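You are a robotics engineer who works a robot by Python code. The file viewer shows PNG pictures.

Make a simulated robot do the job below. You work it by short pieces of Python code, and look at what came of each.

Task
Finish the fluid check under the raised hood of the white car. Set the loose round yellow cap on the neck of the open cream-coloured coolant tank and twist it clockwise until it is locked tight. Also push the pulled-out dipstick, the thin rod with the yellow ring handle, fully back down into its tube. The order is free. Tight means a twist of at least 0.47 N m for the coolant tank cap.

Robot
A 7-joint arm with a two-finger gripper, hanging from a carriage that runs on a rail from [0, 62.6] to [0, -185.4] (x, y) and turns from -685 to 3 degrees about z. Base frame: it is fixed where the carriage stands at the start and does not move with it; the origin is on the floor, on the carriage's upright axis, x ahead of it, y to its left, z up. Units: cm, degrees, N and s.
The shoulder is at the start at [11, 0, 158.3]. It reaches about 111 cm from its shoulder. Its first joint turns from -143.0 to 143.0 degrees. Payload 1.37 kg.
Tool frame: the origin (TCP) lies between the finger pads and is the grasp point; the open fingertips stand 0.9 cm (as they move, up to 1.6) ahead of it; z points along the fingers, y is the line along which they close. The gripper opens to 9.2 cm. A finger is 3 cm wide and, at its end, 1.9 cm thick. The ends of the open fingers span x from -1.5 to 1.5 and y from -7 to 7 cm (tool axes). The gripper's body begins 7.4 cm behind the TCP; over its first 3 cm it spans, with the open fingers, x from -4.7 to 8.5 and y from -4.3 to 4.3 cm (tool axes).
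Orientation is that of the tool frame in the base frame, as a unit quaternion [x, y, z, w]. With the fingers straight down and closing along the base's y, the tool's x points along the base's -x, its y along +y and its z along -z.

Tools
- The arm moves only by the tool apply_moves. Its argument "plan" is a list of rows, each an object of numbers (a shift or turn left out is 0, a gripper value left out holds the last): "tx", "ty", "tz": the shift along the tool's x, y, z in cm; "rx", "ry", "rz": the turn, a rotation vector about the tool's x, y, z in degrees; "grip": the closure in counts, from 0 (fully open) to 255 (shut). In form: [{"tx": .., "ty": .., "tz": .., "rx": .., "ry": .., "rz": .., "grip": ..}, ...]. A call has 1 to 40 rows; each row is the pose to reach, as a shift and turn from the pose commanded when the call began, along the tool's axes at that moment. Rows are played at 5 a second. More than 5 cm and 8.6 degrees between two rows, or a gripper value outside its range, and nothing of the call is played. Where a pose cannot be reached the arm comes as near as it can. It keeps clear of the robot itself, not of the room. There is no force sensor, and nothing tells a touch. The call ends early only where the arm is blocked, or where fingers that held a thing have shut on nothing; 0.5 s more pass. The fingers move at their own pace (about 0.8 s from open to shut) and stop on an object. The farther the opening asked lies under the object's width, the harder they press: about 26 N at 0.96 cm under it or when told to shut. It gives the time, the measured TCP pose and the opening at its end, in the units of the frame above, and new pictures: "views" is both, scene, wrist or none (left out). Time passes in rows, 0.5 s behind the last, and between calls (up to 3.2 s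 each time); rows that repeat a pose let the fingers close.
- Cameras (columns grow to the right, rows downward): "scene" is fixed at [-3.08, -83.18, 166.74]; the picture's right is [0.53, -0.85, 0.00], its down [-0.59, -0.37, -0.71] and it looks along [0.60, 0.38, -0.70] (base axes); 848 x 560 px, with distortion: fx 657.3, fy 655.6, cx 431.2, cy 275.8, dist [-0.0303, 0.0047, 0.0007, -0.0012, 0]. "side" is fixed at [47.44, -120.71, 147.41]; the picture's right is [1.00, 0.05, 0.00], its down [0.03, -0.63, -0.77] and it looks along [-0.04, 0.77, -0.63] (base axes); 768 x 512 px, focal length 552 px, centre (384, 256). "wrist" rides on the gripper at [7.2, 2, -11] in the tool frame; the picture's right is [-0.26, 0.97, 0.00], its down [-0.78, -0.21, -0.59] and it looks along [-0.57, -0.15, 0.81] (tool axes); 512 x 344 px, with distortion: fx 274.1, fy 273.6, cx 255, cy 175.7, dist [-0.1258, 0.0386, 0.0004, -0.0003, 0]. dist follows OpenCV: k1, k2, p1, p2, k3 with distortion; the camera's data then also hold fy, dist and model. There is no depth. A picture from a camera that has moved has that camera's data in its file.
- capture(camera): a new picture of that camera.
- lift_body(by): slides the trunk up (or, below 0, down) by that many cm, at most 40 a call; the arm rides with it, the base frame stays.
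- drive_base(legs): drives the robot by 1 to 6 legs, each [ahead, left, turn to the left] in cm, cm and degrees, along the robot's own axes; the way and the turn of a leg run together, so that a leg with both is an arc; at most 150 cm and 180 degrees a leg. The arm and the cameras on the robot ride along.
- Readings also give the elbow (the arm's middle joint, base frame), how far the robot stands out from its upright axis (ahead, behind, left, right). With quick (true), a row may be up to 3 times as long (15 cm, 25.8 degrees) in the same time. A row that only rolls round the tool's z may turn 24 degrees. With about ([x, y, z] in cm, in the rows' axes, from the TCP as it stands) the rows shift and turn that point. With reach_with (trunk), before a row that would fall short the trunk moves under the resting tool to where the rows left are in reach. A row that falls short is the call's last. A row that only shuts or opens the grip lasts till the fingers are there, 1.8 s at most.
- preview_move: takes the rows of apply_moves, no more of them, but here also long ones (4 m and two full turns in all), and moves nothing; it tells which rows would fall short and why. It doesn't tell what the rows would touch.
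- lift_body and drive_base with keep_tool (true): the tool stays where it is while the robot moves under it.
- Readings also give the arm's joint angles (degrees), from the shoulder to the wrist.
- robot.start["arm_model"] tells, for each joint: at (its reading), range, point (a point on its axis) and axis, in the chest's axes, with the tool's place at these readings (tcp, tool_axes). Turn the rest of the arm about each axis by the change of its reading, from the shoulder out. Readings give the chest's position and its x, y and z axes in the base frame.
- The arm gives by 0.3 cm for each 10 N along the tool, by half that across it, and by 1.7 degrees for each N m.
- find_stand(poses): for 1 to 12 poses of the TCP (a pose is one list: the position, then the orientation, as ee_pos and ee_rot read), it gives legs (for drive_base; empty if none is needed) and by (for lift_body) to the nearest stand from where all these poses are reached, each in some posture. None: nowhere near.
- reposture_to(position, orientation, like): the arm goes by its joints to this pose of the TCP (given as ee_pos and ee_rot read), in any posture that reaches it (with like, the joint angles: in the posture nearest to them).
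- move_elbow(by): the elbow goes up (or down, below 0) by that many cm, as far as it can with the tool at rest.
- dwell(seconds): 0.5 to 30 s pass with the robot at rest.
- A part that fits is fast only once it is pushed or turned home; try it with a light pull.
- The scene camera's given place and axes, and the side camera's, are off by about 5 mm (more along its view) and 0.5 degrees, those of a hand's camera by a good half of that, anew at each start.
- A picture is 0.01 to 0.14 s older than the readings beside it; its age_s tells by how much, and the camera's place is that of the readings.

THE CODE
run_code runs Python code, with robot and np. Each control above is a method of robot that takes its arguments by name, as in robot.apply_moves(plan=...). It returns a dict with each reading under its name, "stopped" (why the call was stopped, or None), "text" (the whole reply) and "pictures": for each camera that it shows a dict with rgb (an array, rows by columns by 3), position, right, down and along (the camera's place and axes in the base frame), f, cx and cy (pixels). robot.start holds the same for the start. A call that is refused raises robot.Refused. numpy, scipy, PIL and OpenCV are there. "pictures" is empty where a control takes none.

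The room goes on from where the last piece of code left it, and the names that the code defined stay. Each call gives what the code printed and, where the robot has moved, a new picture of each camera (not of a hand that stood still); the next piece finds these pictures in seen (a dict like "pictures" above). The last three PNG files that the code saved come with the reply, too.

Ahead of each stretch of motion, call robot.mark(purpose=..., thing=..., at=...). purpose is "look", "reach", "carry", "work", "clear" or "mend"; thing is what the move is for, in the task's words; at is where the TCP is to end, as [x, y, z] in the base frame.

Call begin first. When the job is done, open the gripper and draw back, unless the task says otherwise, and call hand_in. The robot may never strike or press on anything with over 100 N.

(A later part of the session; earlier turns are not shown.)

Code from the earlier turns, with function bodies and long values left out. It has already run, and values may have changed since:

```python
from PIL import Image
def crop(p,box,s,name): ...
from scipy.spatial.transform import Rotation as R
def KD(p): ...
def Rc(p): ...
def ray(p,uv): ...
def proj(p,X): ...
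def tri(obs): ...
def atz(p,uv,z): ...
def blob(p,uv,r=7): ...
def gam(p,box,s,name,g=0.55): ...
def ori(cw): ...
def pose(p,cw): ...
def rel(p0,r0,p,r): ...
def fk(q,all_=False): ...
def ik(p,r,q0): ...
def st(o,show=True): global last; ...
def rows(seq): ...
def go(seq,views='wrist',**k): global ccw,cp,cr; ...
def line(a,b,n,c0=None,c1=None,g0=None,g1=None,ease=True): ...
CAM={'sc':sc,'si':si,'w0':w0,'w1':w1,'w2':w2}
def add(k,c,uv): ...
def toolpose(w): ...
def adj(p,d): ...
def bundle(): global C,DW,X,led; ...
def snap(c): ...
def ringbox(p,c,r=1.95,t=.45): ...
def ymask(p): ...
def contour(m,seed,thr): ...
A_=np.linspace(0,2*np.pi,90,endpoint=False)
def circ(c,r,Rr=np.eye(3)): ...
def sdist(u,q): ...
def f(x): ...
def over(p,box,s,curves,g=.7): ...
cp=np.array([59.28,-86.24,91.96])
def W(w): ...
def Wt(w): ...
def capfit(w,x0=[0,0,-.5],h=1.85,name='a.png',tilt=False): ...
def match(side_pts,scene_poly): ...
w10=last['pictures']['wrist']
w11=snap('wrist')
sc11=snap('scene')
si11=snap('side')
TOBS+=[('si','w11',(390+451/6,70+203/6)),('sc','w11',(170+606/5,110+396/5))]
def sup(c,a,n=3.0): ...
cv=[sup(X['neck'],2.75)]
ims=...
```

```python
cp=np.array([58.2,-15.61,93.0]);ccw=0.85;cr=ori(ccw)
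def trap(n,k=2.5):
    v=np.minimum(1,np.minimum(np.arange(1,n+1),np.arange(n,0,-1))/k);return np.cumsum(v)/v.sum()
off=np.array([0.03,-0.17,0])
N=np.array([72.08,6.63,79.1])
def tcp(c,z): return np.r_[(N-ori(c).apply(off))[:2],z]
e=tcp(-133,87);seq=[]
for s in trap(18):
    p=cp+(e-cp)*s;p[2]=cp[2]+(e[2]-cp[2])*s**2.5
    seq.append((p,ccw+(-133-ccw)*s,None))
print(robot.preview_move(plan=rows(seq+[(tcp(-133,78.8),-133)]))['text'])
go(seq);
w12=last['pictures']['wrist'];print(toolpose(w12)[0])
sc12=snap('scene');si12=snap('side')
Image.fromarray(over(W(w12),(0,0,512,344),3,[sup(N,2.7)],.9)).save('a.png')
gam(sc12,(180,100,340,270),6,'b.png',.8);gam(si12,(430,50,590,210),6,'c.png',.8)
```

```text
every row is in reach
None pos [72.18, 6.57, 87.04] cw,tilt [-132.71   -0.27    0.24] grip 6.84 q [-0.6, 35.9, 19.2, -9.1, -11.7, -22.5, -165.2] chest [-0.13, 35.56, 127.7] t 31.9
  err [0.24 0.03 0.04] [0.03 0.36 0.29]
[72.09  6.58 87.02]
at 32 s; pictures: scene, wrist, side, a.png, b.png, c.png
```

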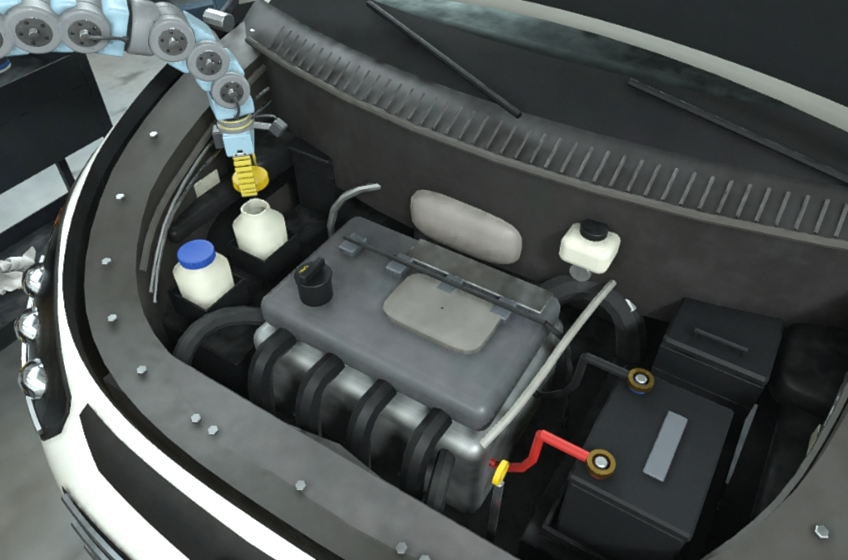

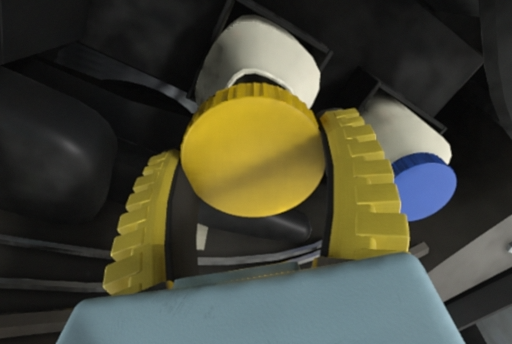

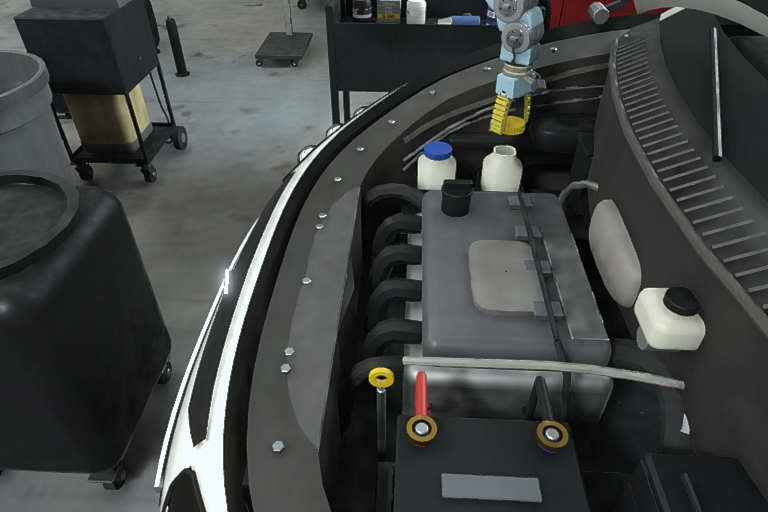

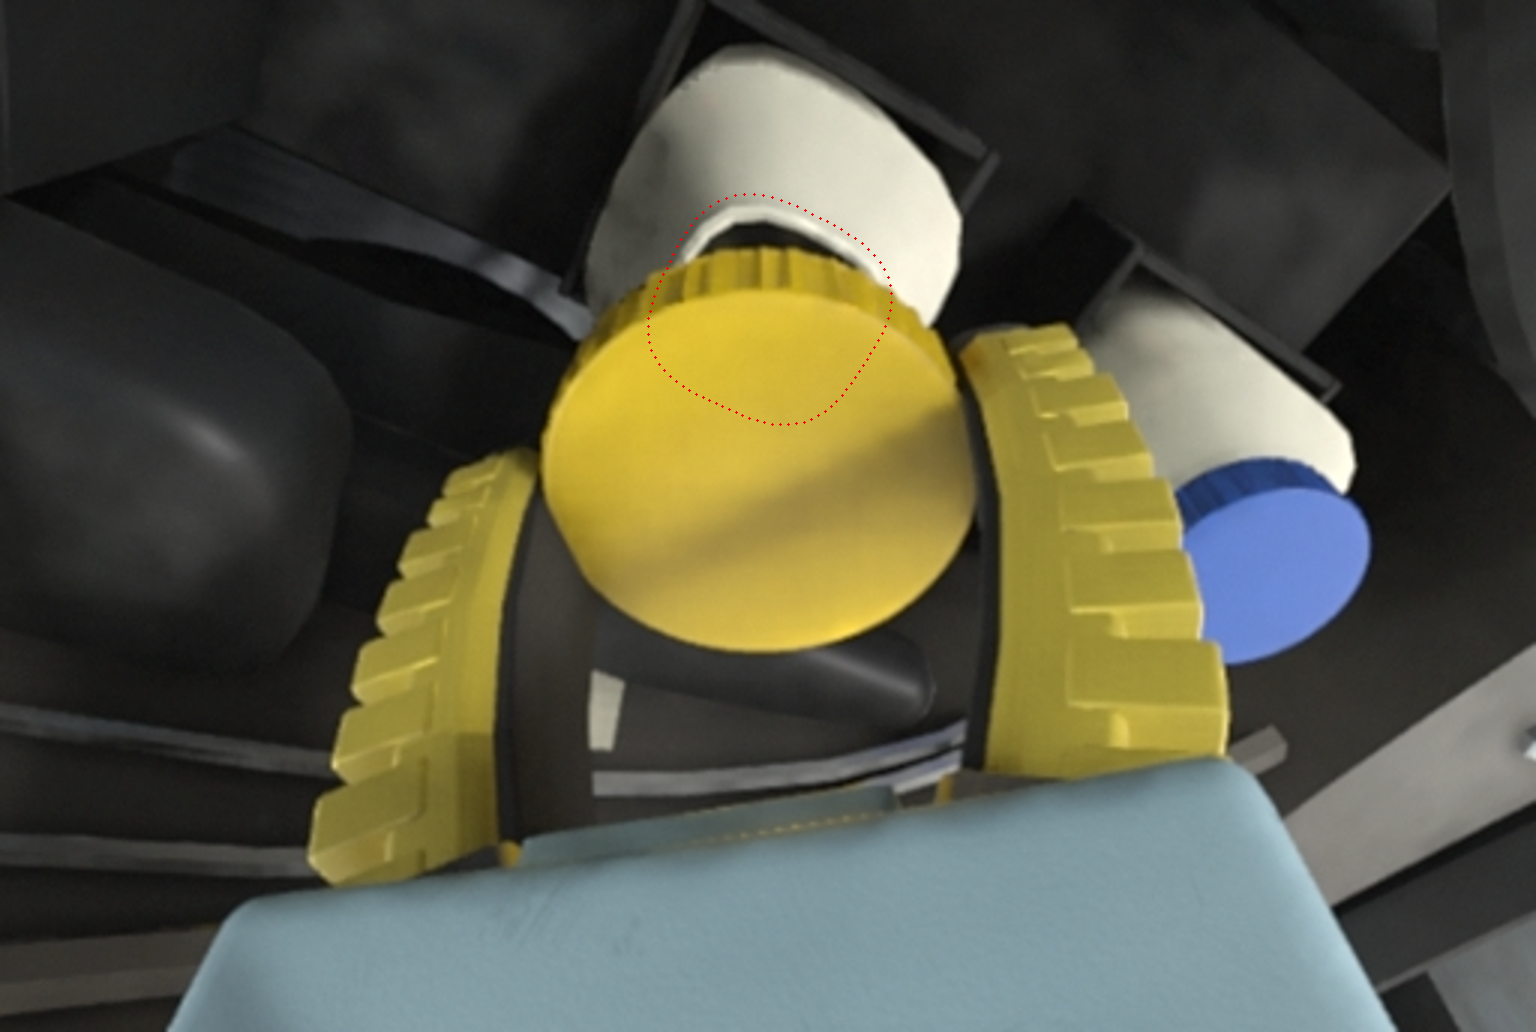

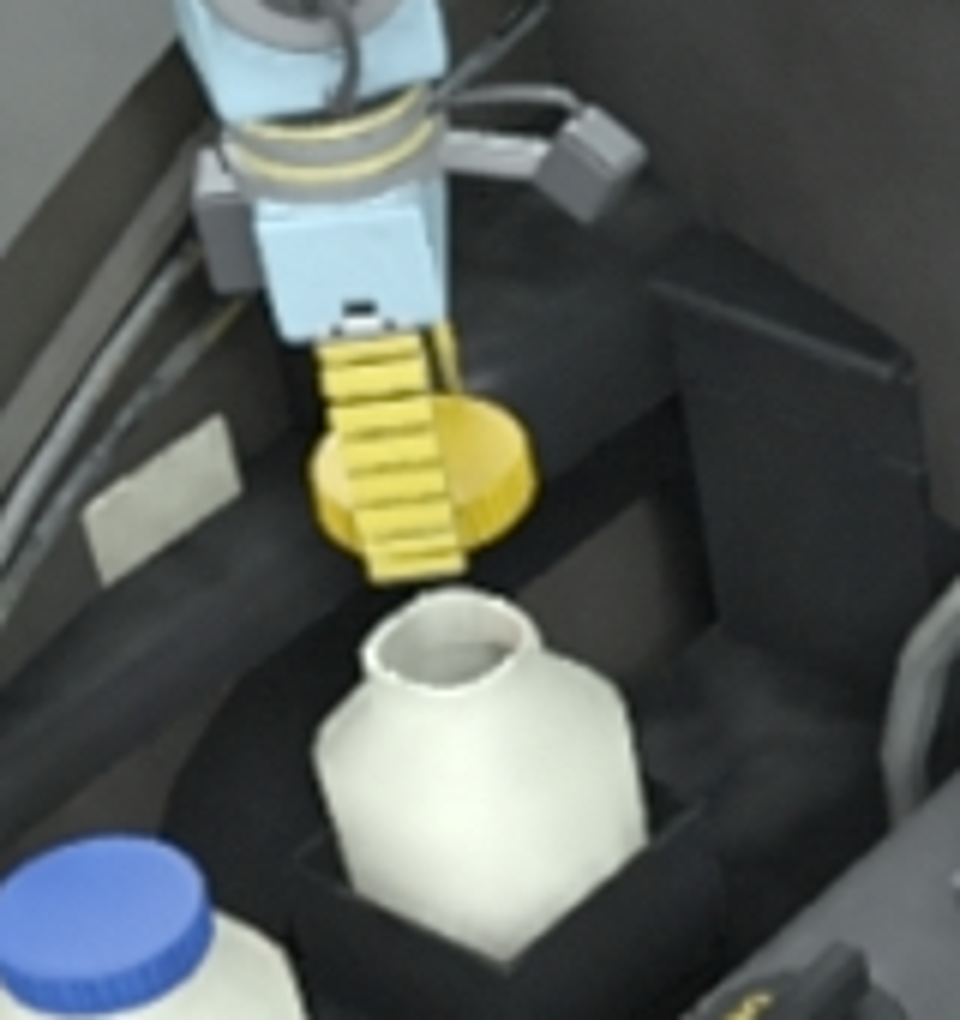

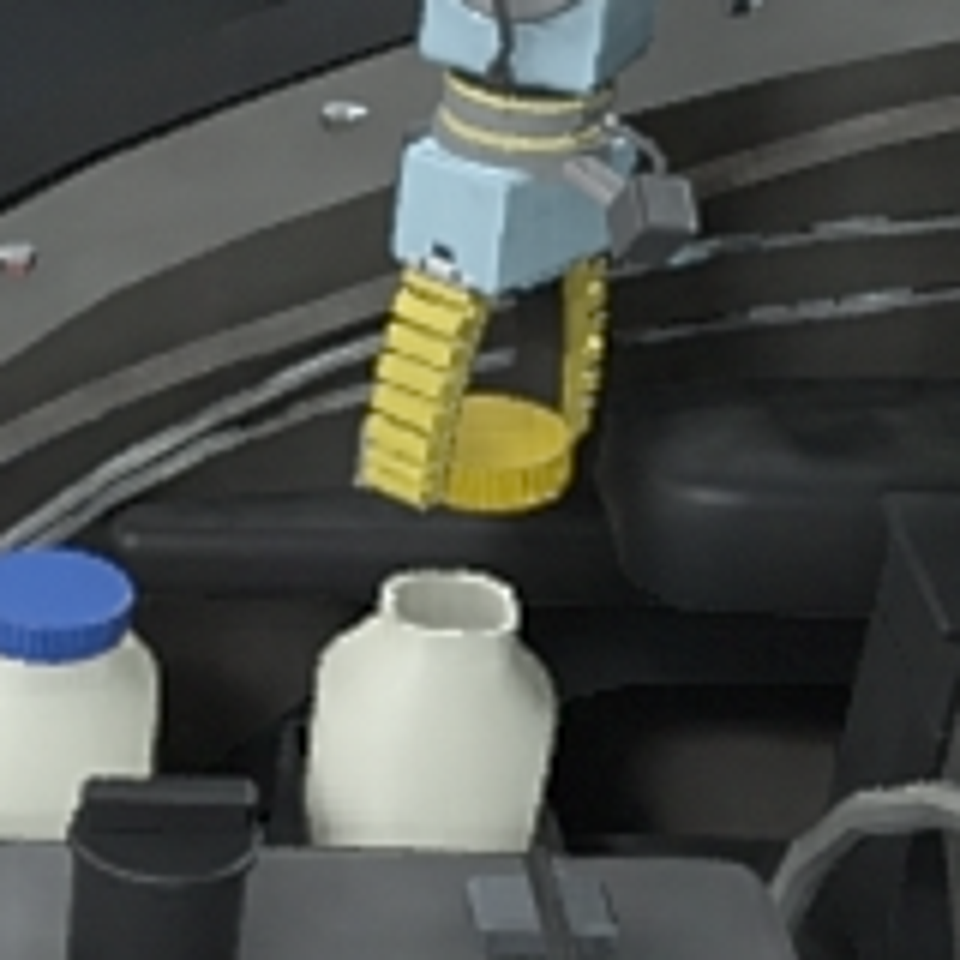

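```python
CAM.update(w12=w12)
add('H1','w12',(1000/3,156/3));add('H1','w11',(1185/3,262/3));add('H1','sc',(180+508/6,100+975/6))
add('H2','w12',(1138/3,245/3));add('H2','w11',(1188/3,122/3));add('H2','sc',(160+428/5,170+541/5))
add('H3','w12',(1342/3,386/3));add('H3','sc',(160+232/5,170+708/5))
add('S1','w12',(612/3,752/3));add('S1','sc',(180+80/6,100+512/6));add('S1','si',(390+602/6,70+297/6))
add('S2','w12',(626/3,681/3));add('S2','sc',(180+104/6,100+586/6));add('S2','si',(390+594/6,70+367/6))
import io,contextlib
bf=io.StringIO()
with contextlib.redirect_stdout(bf): bundle()
print('\n'.join(l for i,l in enumerate(bf.getvalue().split('\n')) if i<6 or l[:1] in 'HSn'))
print(toolpose(adj(C['w12'],-DW))[0])
capfit(w12,x0=[0,0,0],name=None)
cv=[sup(X['neck'],2.65,2.7)]
Image.fromarray(over(C['w12'],(205,45,315,115),12,cv,1)).save('a.png')
ims=[over(C['sc'],(230,180,290,240),10,cv,1),over(C['si'],(475,125,535,185),10,cv,1),over(C['w11'],(447,118,507,178),10,cv,1)]
Image.fromarray(np.hstack(ims)).save('b.png')
def F(k,p): q=dict(C[k]);q['rgb']=p['rgb'];return q
tp,tR=toolpose(adj(C['w12'],-DW));cc=tp+tR@off;print('cap',cc)
cv=[circ(cc,3.55),circ(cc-[0,0,1.85],3.55),sup(X['neck'],2.65,2.7)]
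Image.fromarray(np.hstack([over(F('sc',sc12),(225,155,285,225),13,cv,1),over(F('si',si12),(480,100,540,170),13,cv,1)])).save('c.png')
```

```text
rms 0.6071064369036189 
 [[ 0.06 -0.18  0.57  0.19  0.47  0.06]
 [ 0.27  0.16 -0.07  0.01 -0.04  0.01]
 [-0.12 -0.03 -0.14  0.02  0.18 -0.13]] 
led [ 0.04 -4.05 -9.95] tips [[1.37 5.47 0.49]
 [1.47 2.09 0.61]]
neck [71.97  6.81 79.  ] {'sc': [-0.3, 0.0], 'si': [-0.1, 0.2], 'w11': [-0.0, 0.2]}
H1 [66.41  1.04 69.9 ] {'w12': [0.0, -0.3], 'w11': [0.4, -0.2], 'sc': [0.2, 0.1]}
H2 [60.48  1.05 70.15] {'w12': [-0.0, 0.1], 'w11': [-0.2, 0.1], 'sc': [-0.3, -0.0]}
H3 [49.34  1.06 70.09] {'w12': [0.0, -0.0], 'sc': [-0.0, -0.0]}
S1 [69.72 22.59 79.92] {'w12': [0.0, 0.1], 'sc': [0.1, 0.1], 'si': [0.1, 0.2]}
S2 [69.71 22.52 76.56] {'w12': [-0.0, -0.1], 'sc': [-0.1, 0.0], 'si': [-0.0, -0.2]}

[72.1   6.56 87.02]
cap in tool [ 0.05 -0.08  0.04 -0.   -0.  ] rms 0.9634983825597424
cap [72.25  6.65 87.02]
at 32 s; pictures: a.png, b.png, c.png
```

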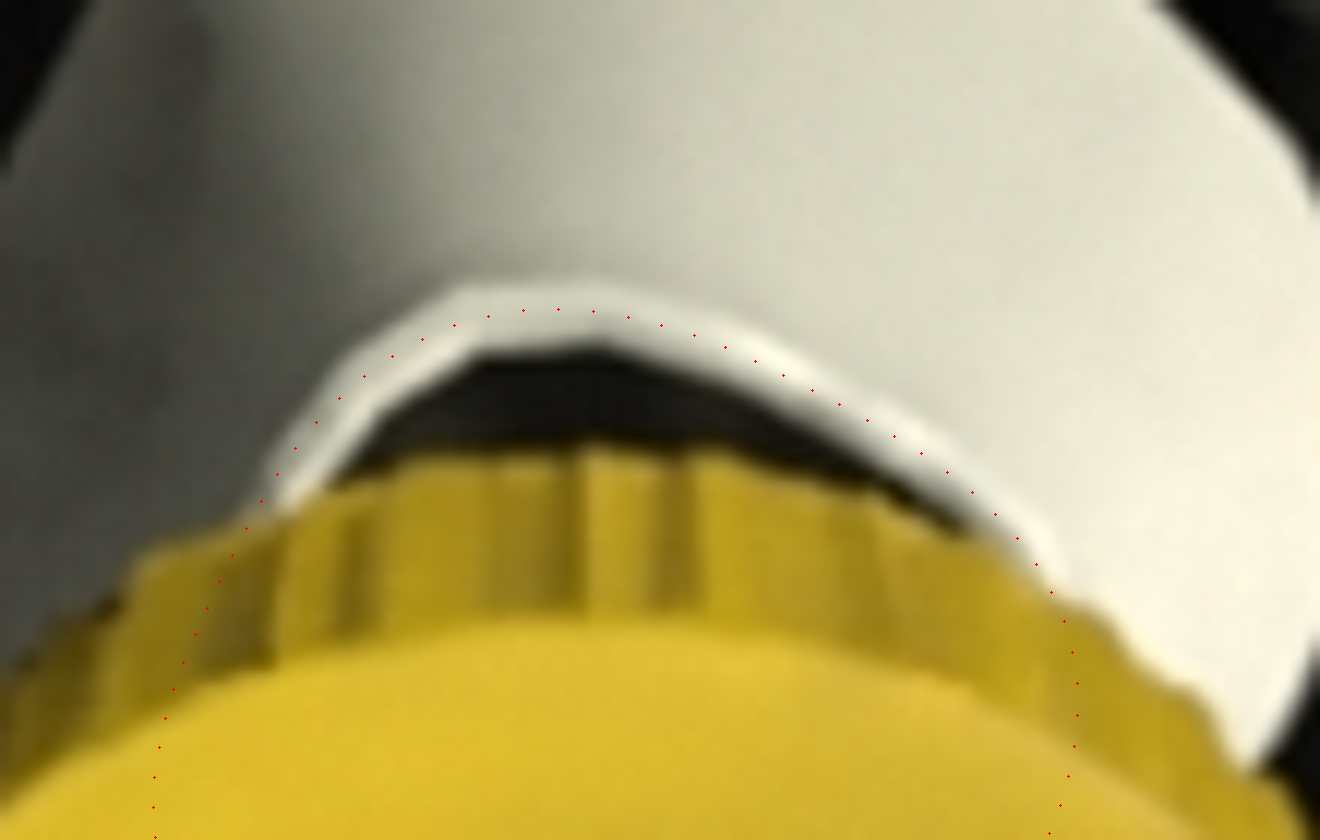

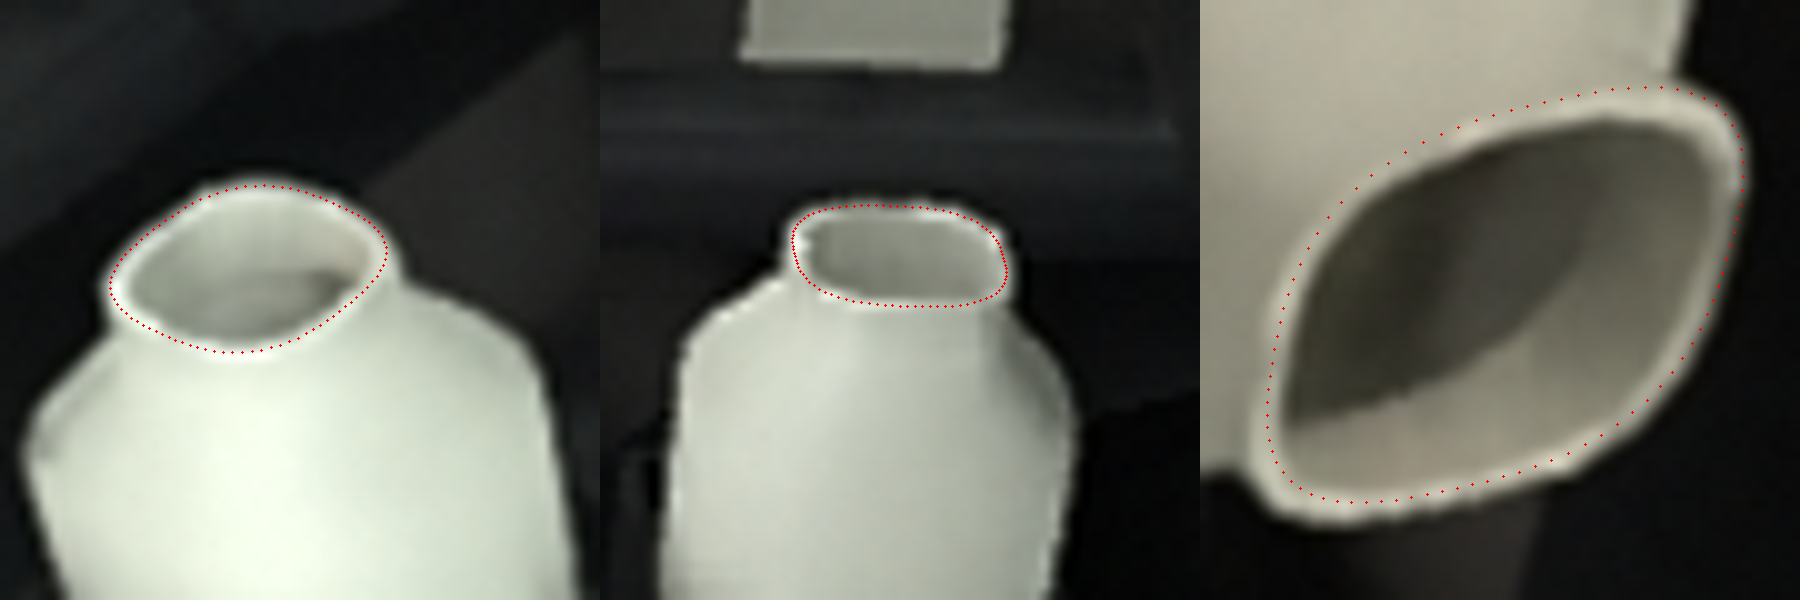

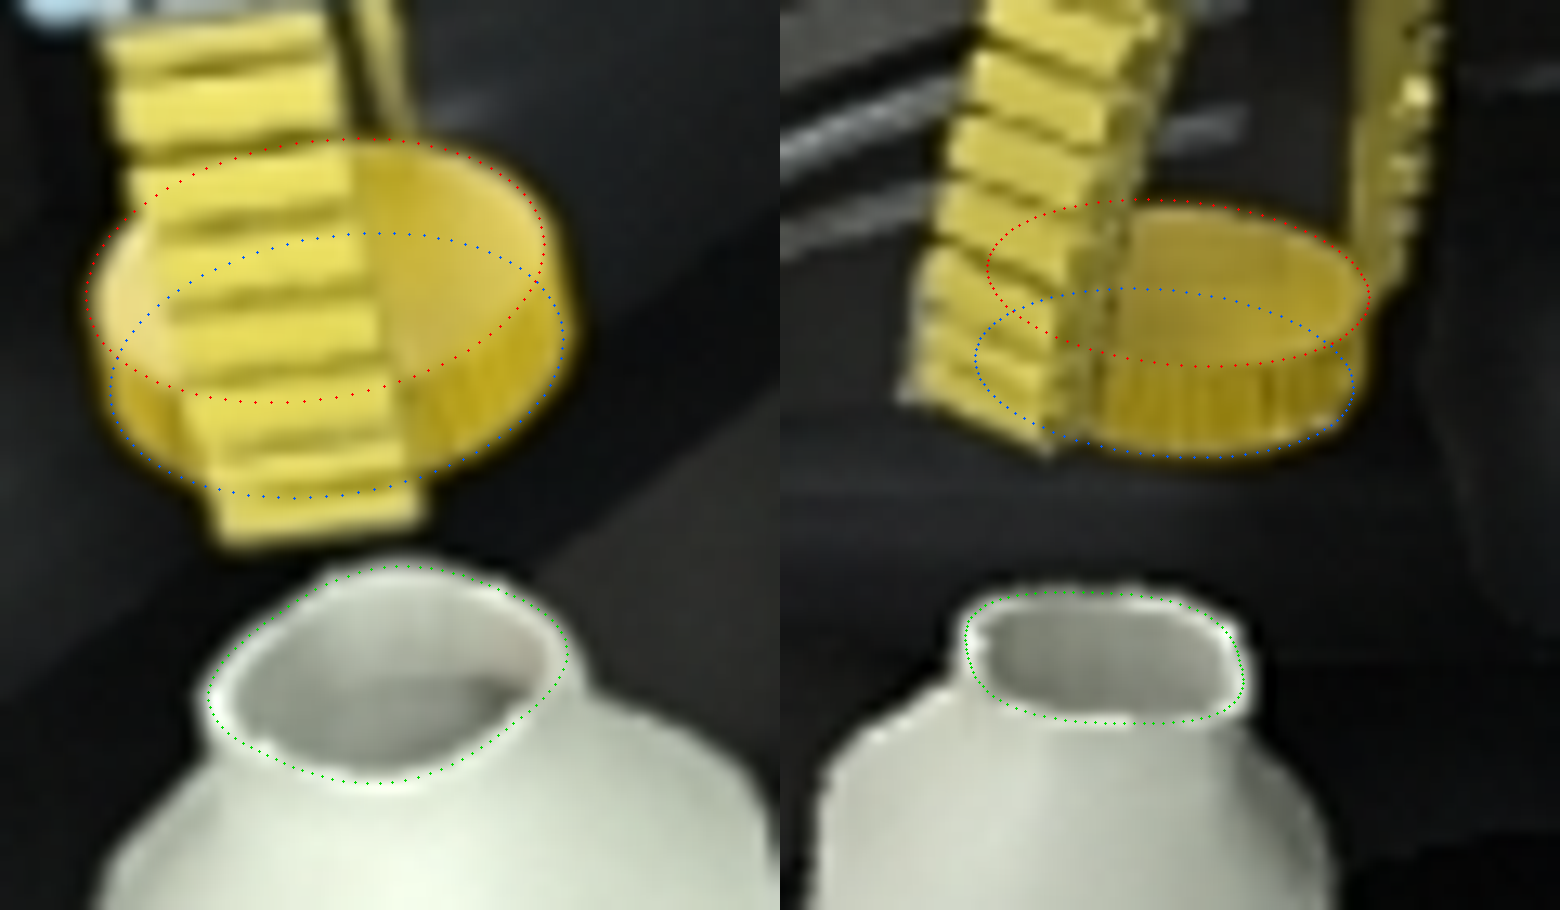

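```python
xy=cp[:2]+[-0.19,0.07]
go([(np.r_[cp[:2]*.5+xy*.5,86],-133,None)]+[(np.r_[xy,z],-133,None) for z in(84.3,82.7,81.6,80.9,80.4,79.95,79.6)]);
w13=last['pictures']['wrist'];print(toolpose(w13)[0]);capfit(w13,x0=[0,0,0],name=None)
def look(n='b.png'):
    a=snap('scene');b=snap('side');c=np.array([72.0,6.7,79.45]);cv=[circ(c,3.55)[::3],circ(c-[0,0,1.85],3.55)[::3]]
    Image.fromarray(np.hstack([over(F('sc',a),(218,170,298,270),9,cv,.9),over(F('si',b),(465,105,545,205),9,cv,.9)])).save(n);return a,b
look();gam(w13,(0,0,512,344),3,'a.png',.8)
```

```text
None pos [72.11, 6.55, 79.65] cw,tilt [-132.82   -0.16    0.2 ] grip 6.84 q [2.2, 31.9, 16.1, -7.3, -3.4, -21.9, -166.2] chest [-0.09, 35.53, 127.7] t 33.8
  err [ 0.36 -0.06  0.05] [-0.01  0.26  0.18]
[72.07  6.57 79.64]
cap in tool [ 0.01 -0.08  0.07 -0.   -0.  ] rms 1.4829152489335728
at 34 s; pictures: scene, wrist, side, b.png, a.png
```

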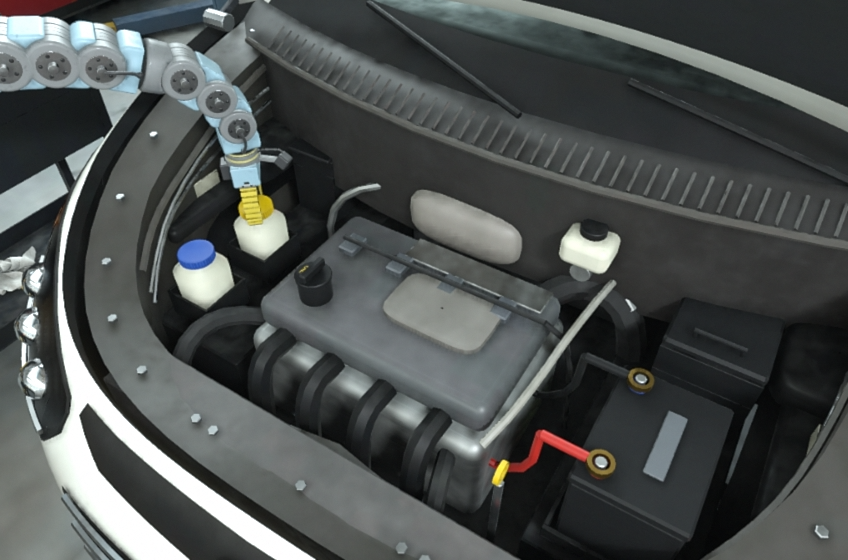

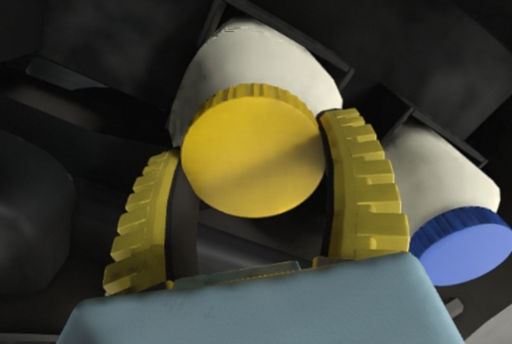

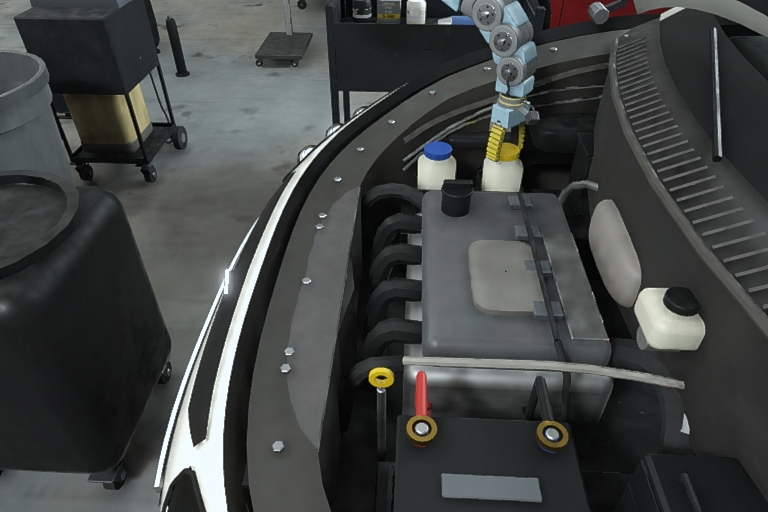

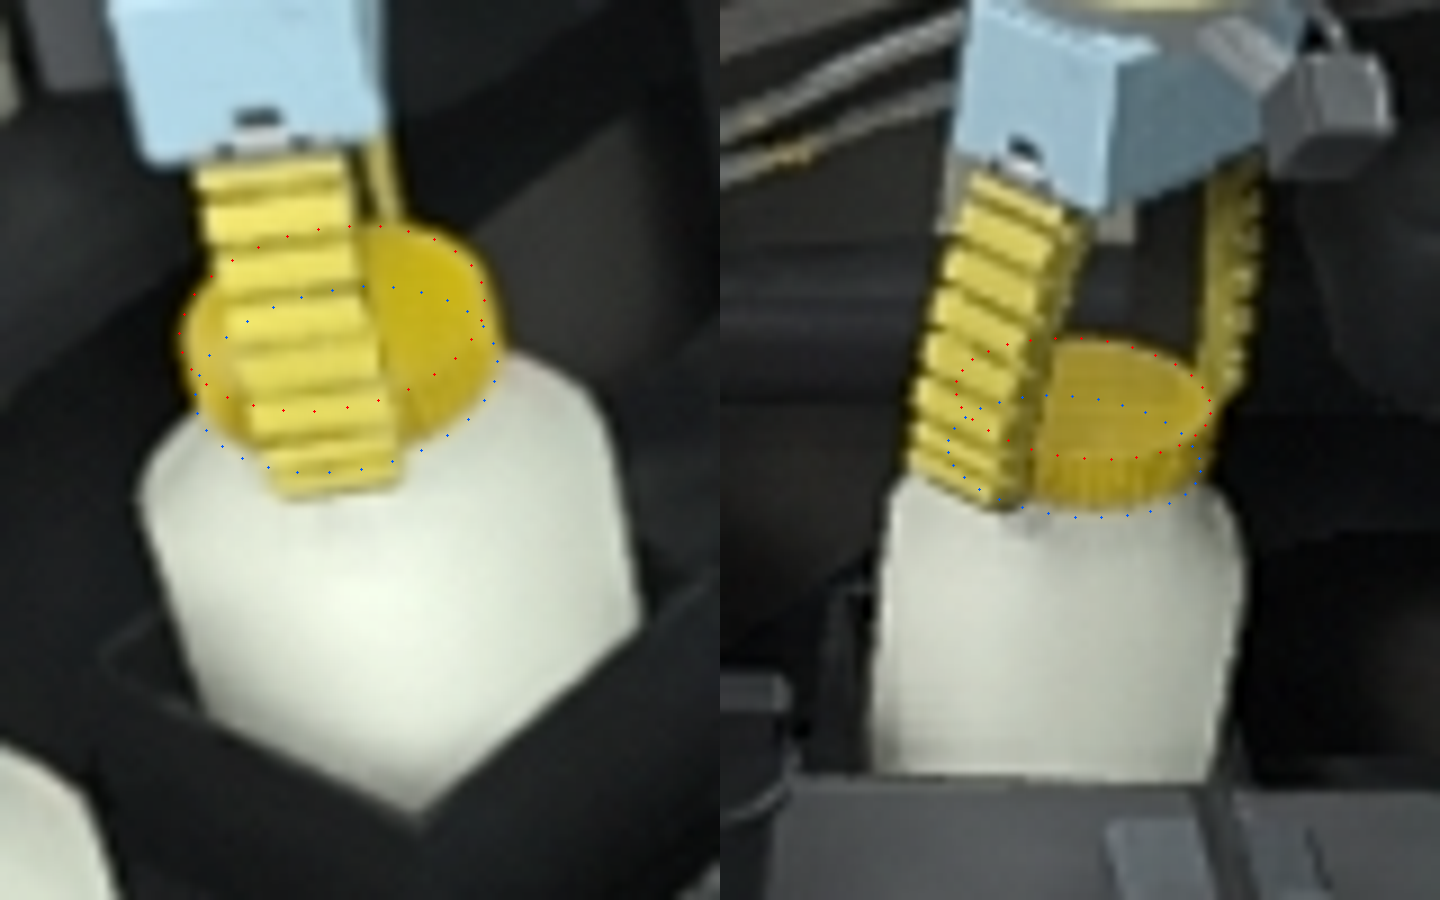

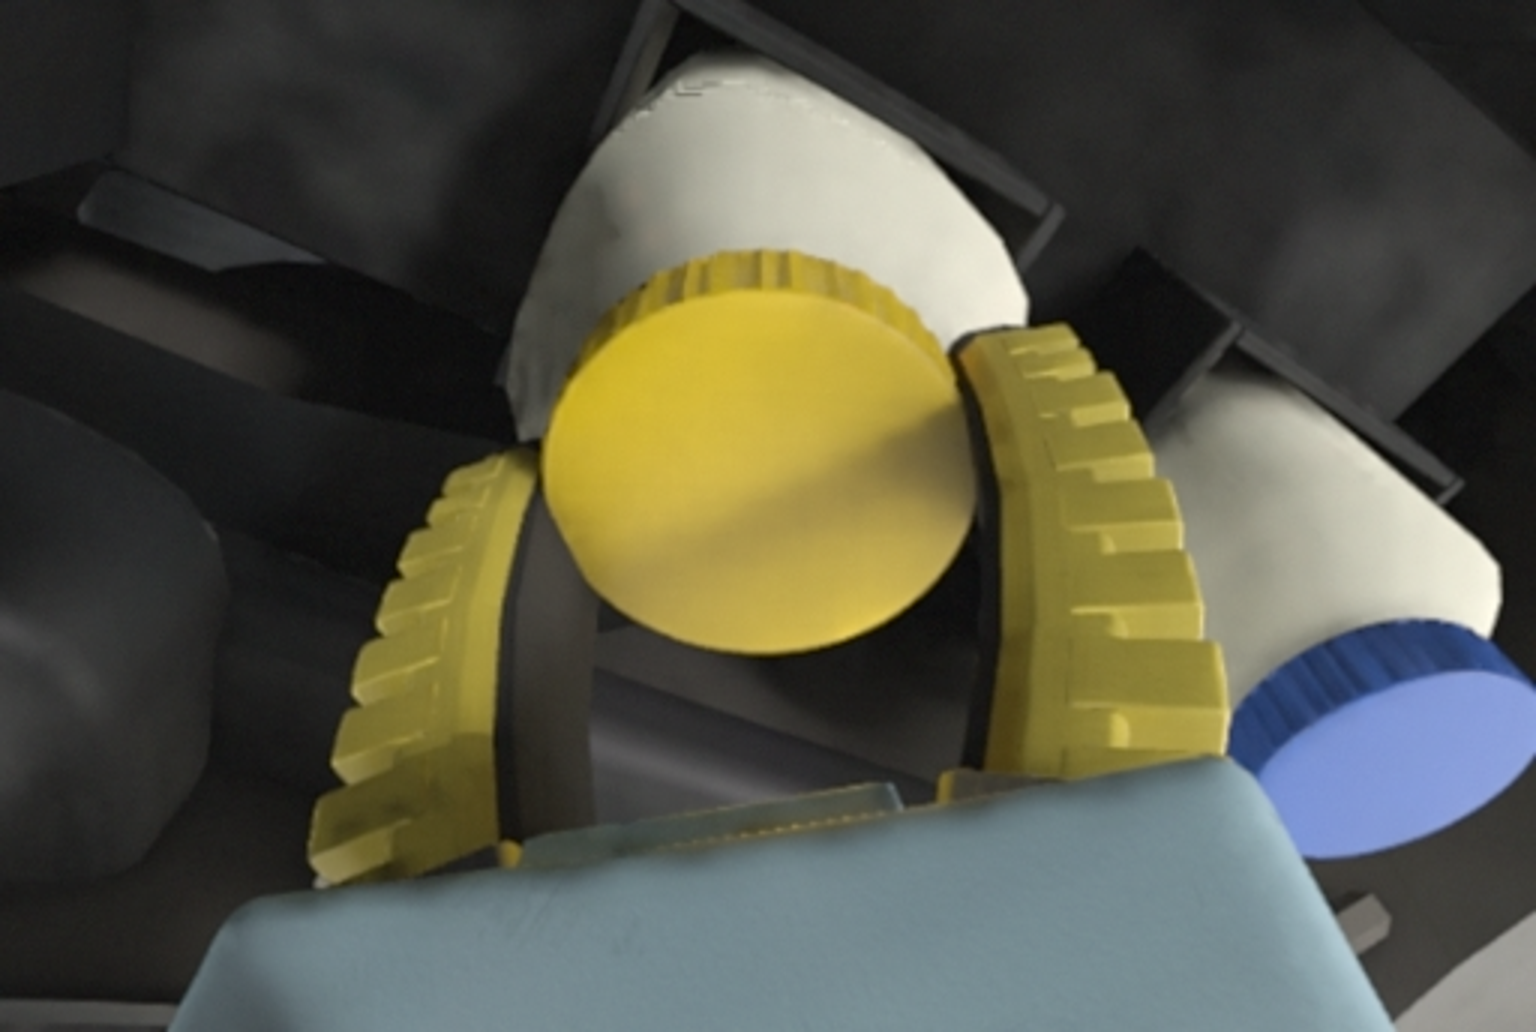

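```python
go(line(cp,cp+[-0.1,0.02,-0.35],2));
w14=last['pictures']['wrist'];print(toolpose(w14)[0]);capfit(w14,x0=[0,0,0],name=None)
look();gam(w14,(0,0,512,344),3,'a.png',.8)
```

```text
None pos [72.02, 6.6, 79.63] cw,tilt [-132.71   -0.31    0.14] grip 6.84 q [2.3, 32.0, 16.2, -7.5, -3.5, -21.7, -166.3] chest [-0.01, 35.51, 127.84] t 34.3
  err [ 0.37 -0.03  0.38] [0.14 0.32 0.29]
[71.98  6.65 79.62]
cap in tool [-0.   -0.07  0.06 -0.   -0.  ] rms 1.565395772902509
at 34 s; pictures: scene, wrist, side, b.png, a.png
```

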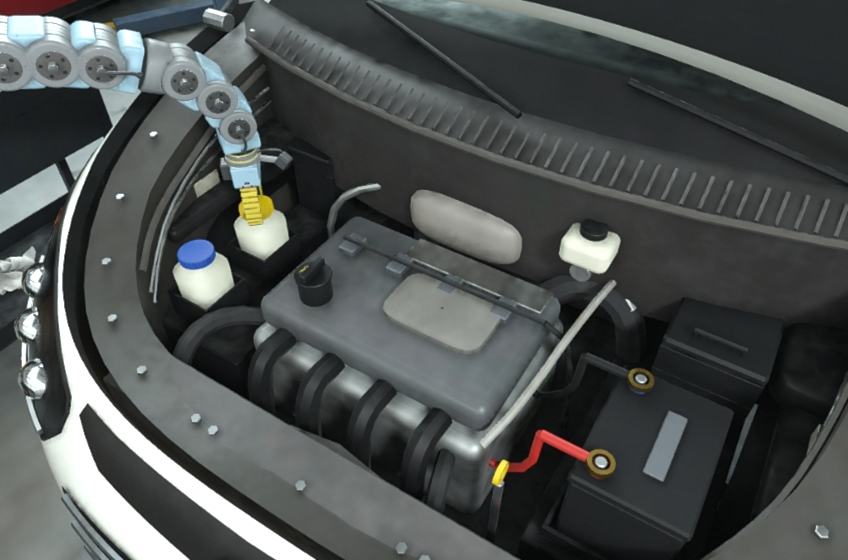

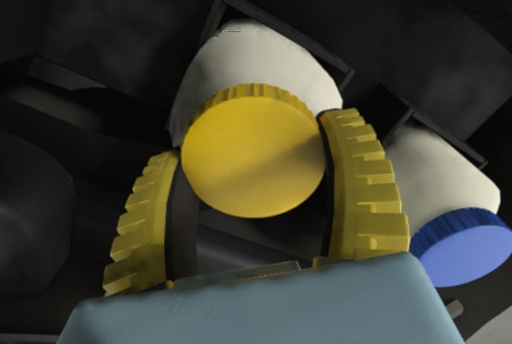

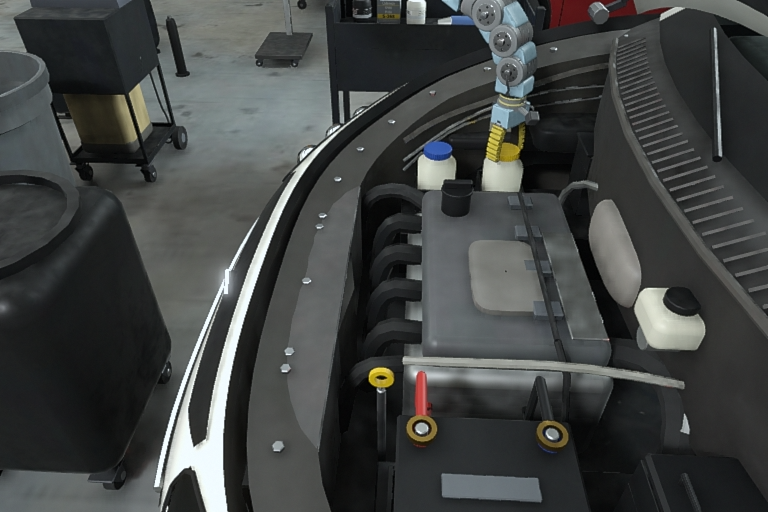

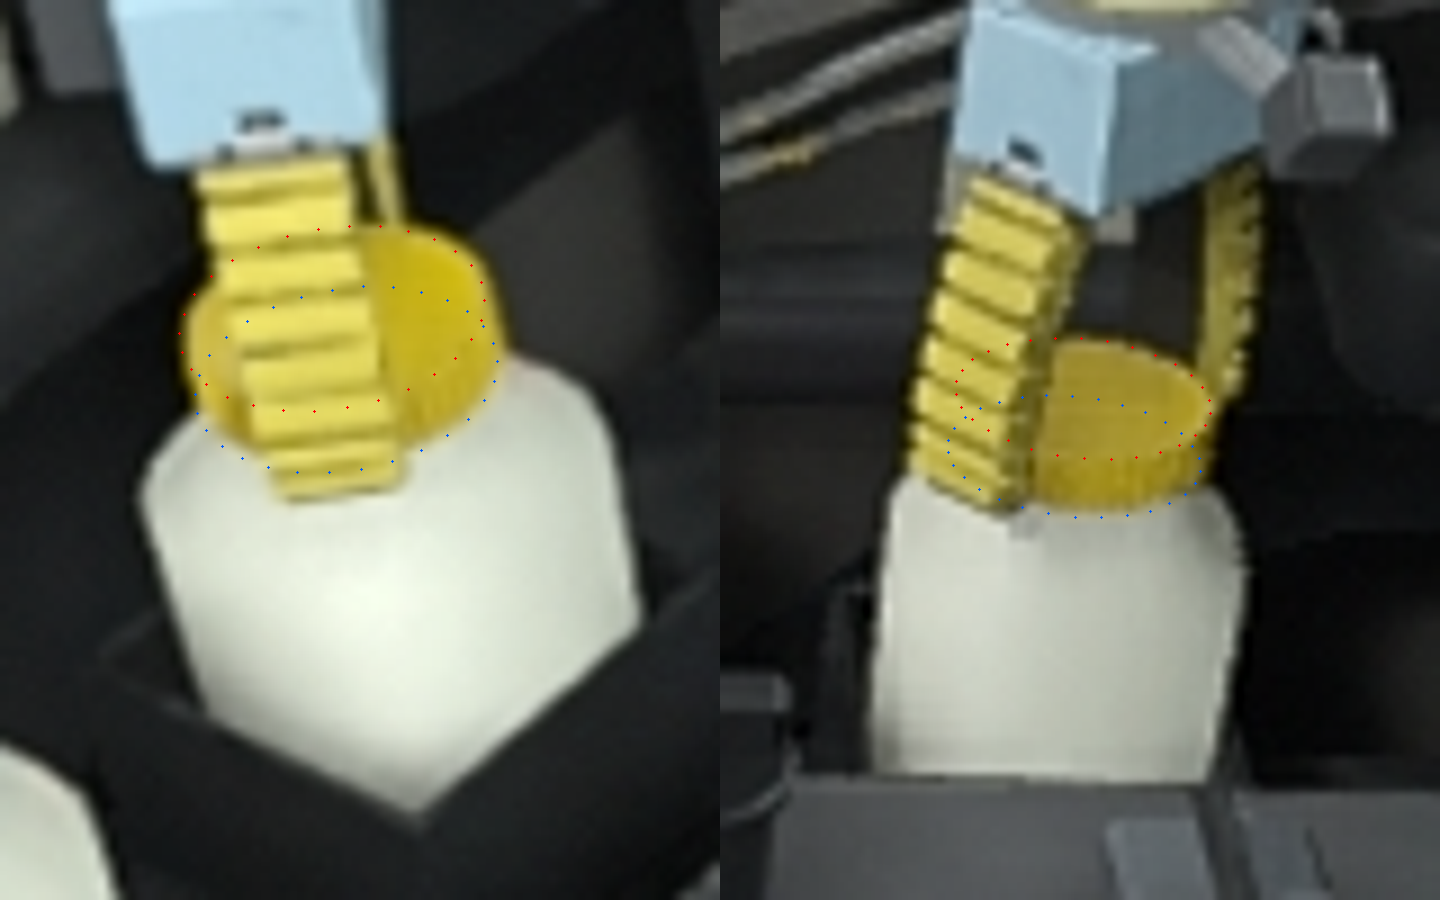

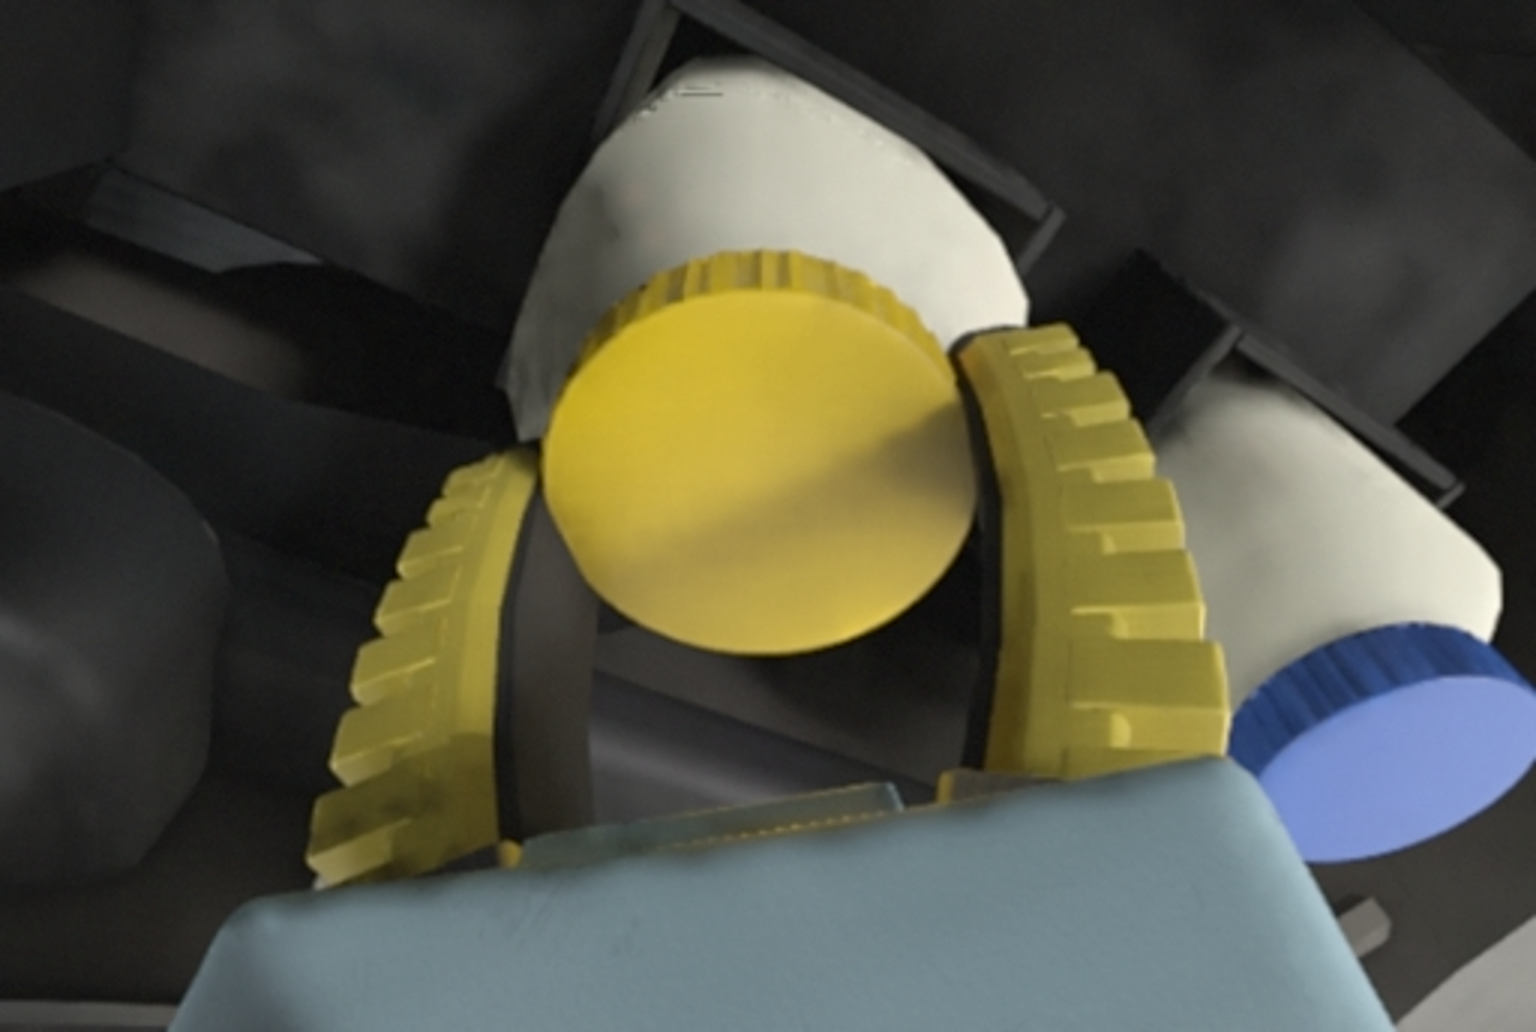

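```python
robot.mark(purpose='work',thing='yellow cap',at=[72.0,6.65,79.4])
off=np.array([0.0,-0.12,0])
def twist(steps,dz=0,show=True):
    c=cp+cr.apply(off);a=np.cumsum(steps)
    go([(c-ori(ccw+x).apply(off)+[0,0,dz*x/a[-1]],ccw+x,None) for x in a])
    w=last['pictures']['wrist'];tp,tR=toolpose(w)
    print('  cam-based',tp,(cr.inv()*R.from_matrix(tR)).as_rotvec(degrees=True),'ccw',ccw)
    if show: gam(w,(0,0,512,344),3,'a.png',.8);look()
    return w
w15=twist([8,14,17,17,17,17])
```

```text
None pos [71.87, 6.72, 79.4] cw,tilt [-43.18  -0.21   0.53] grip 6.84 q [-7.4, 28.3, 21.5, -2.1, 3.3, -25.9, -79.8] chest [-0.01, 35.46, 127.87] t 35.8
  err [ 0.22 -0.08  0.15] [ 0.53  0.21 -0.18]
  cam-based [71.93  6.63 79.57] [ 0.58  0.23 -0.15] ccw -43.0
at 36 s; pictures: scene, wrist, side, a.png, b.png
```

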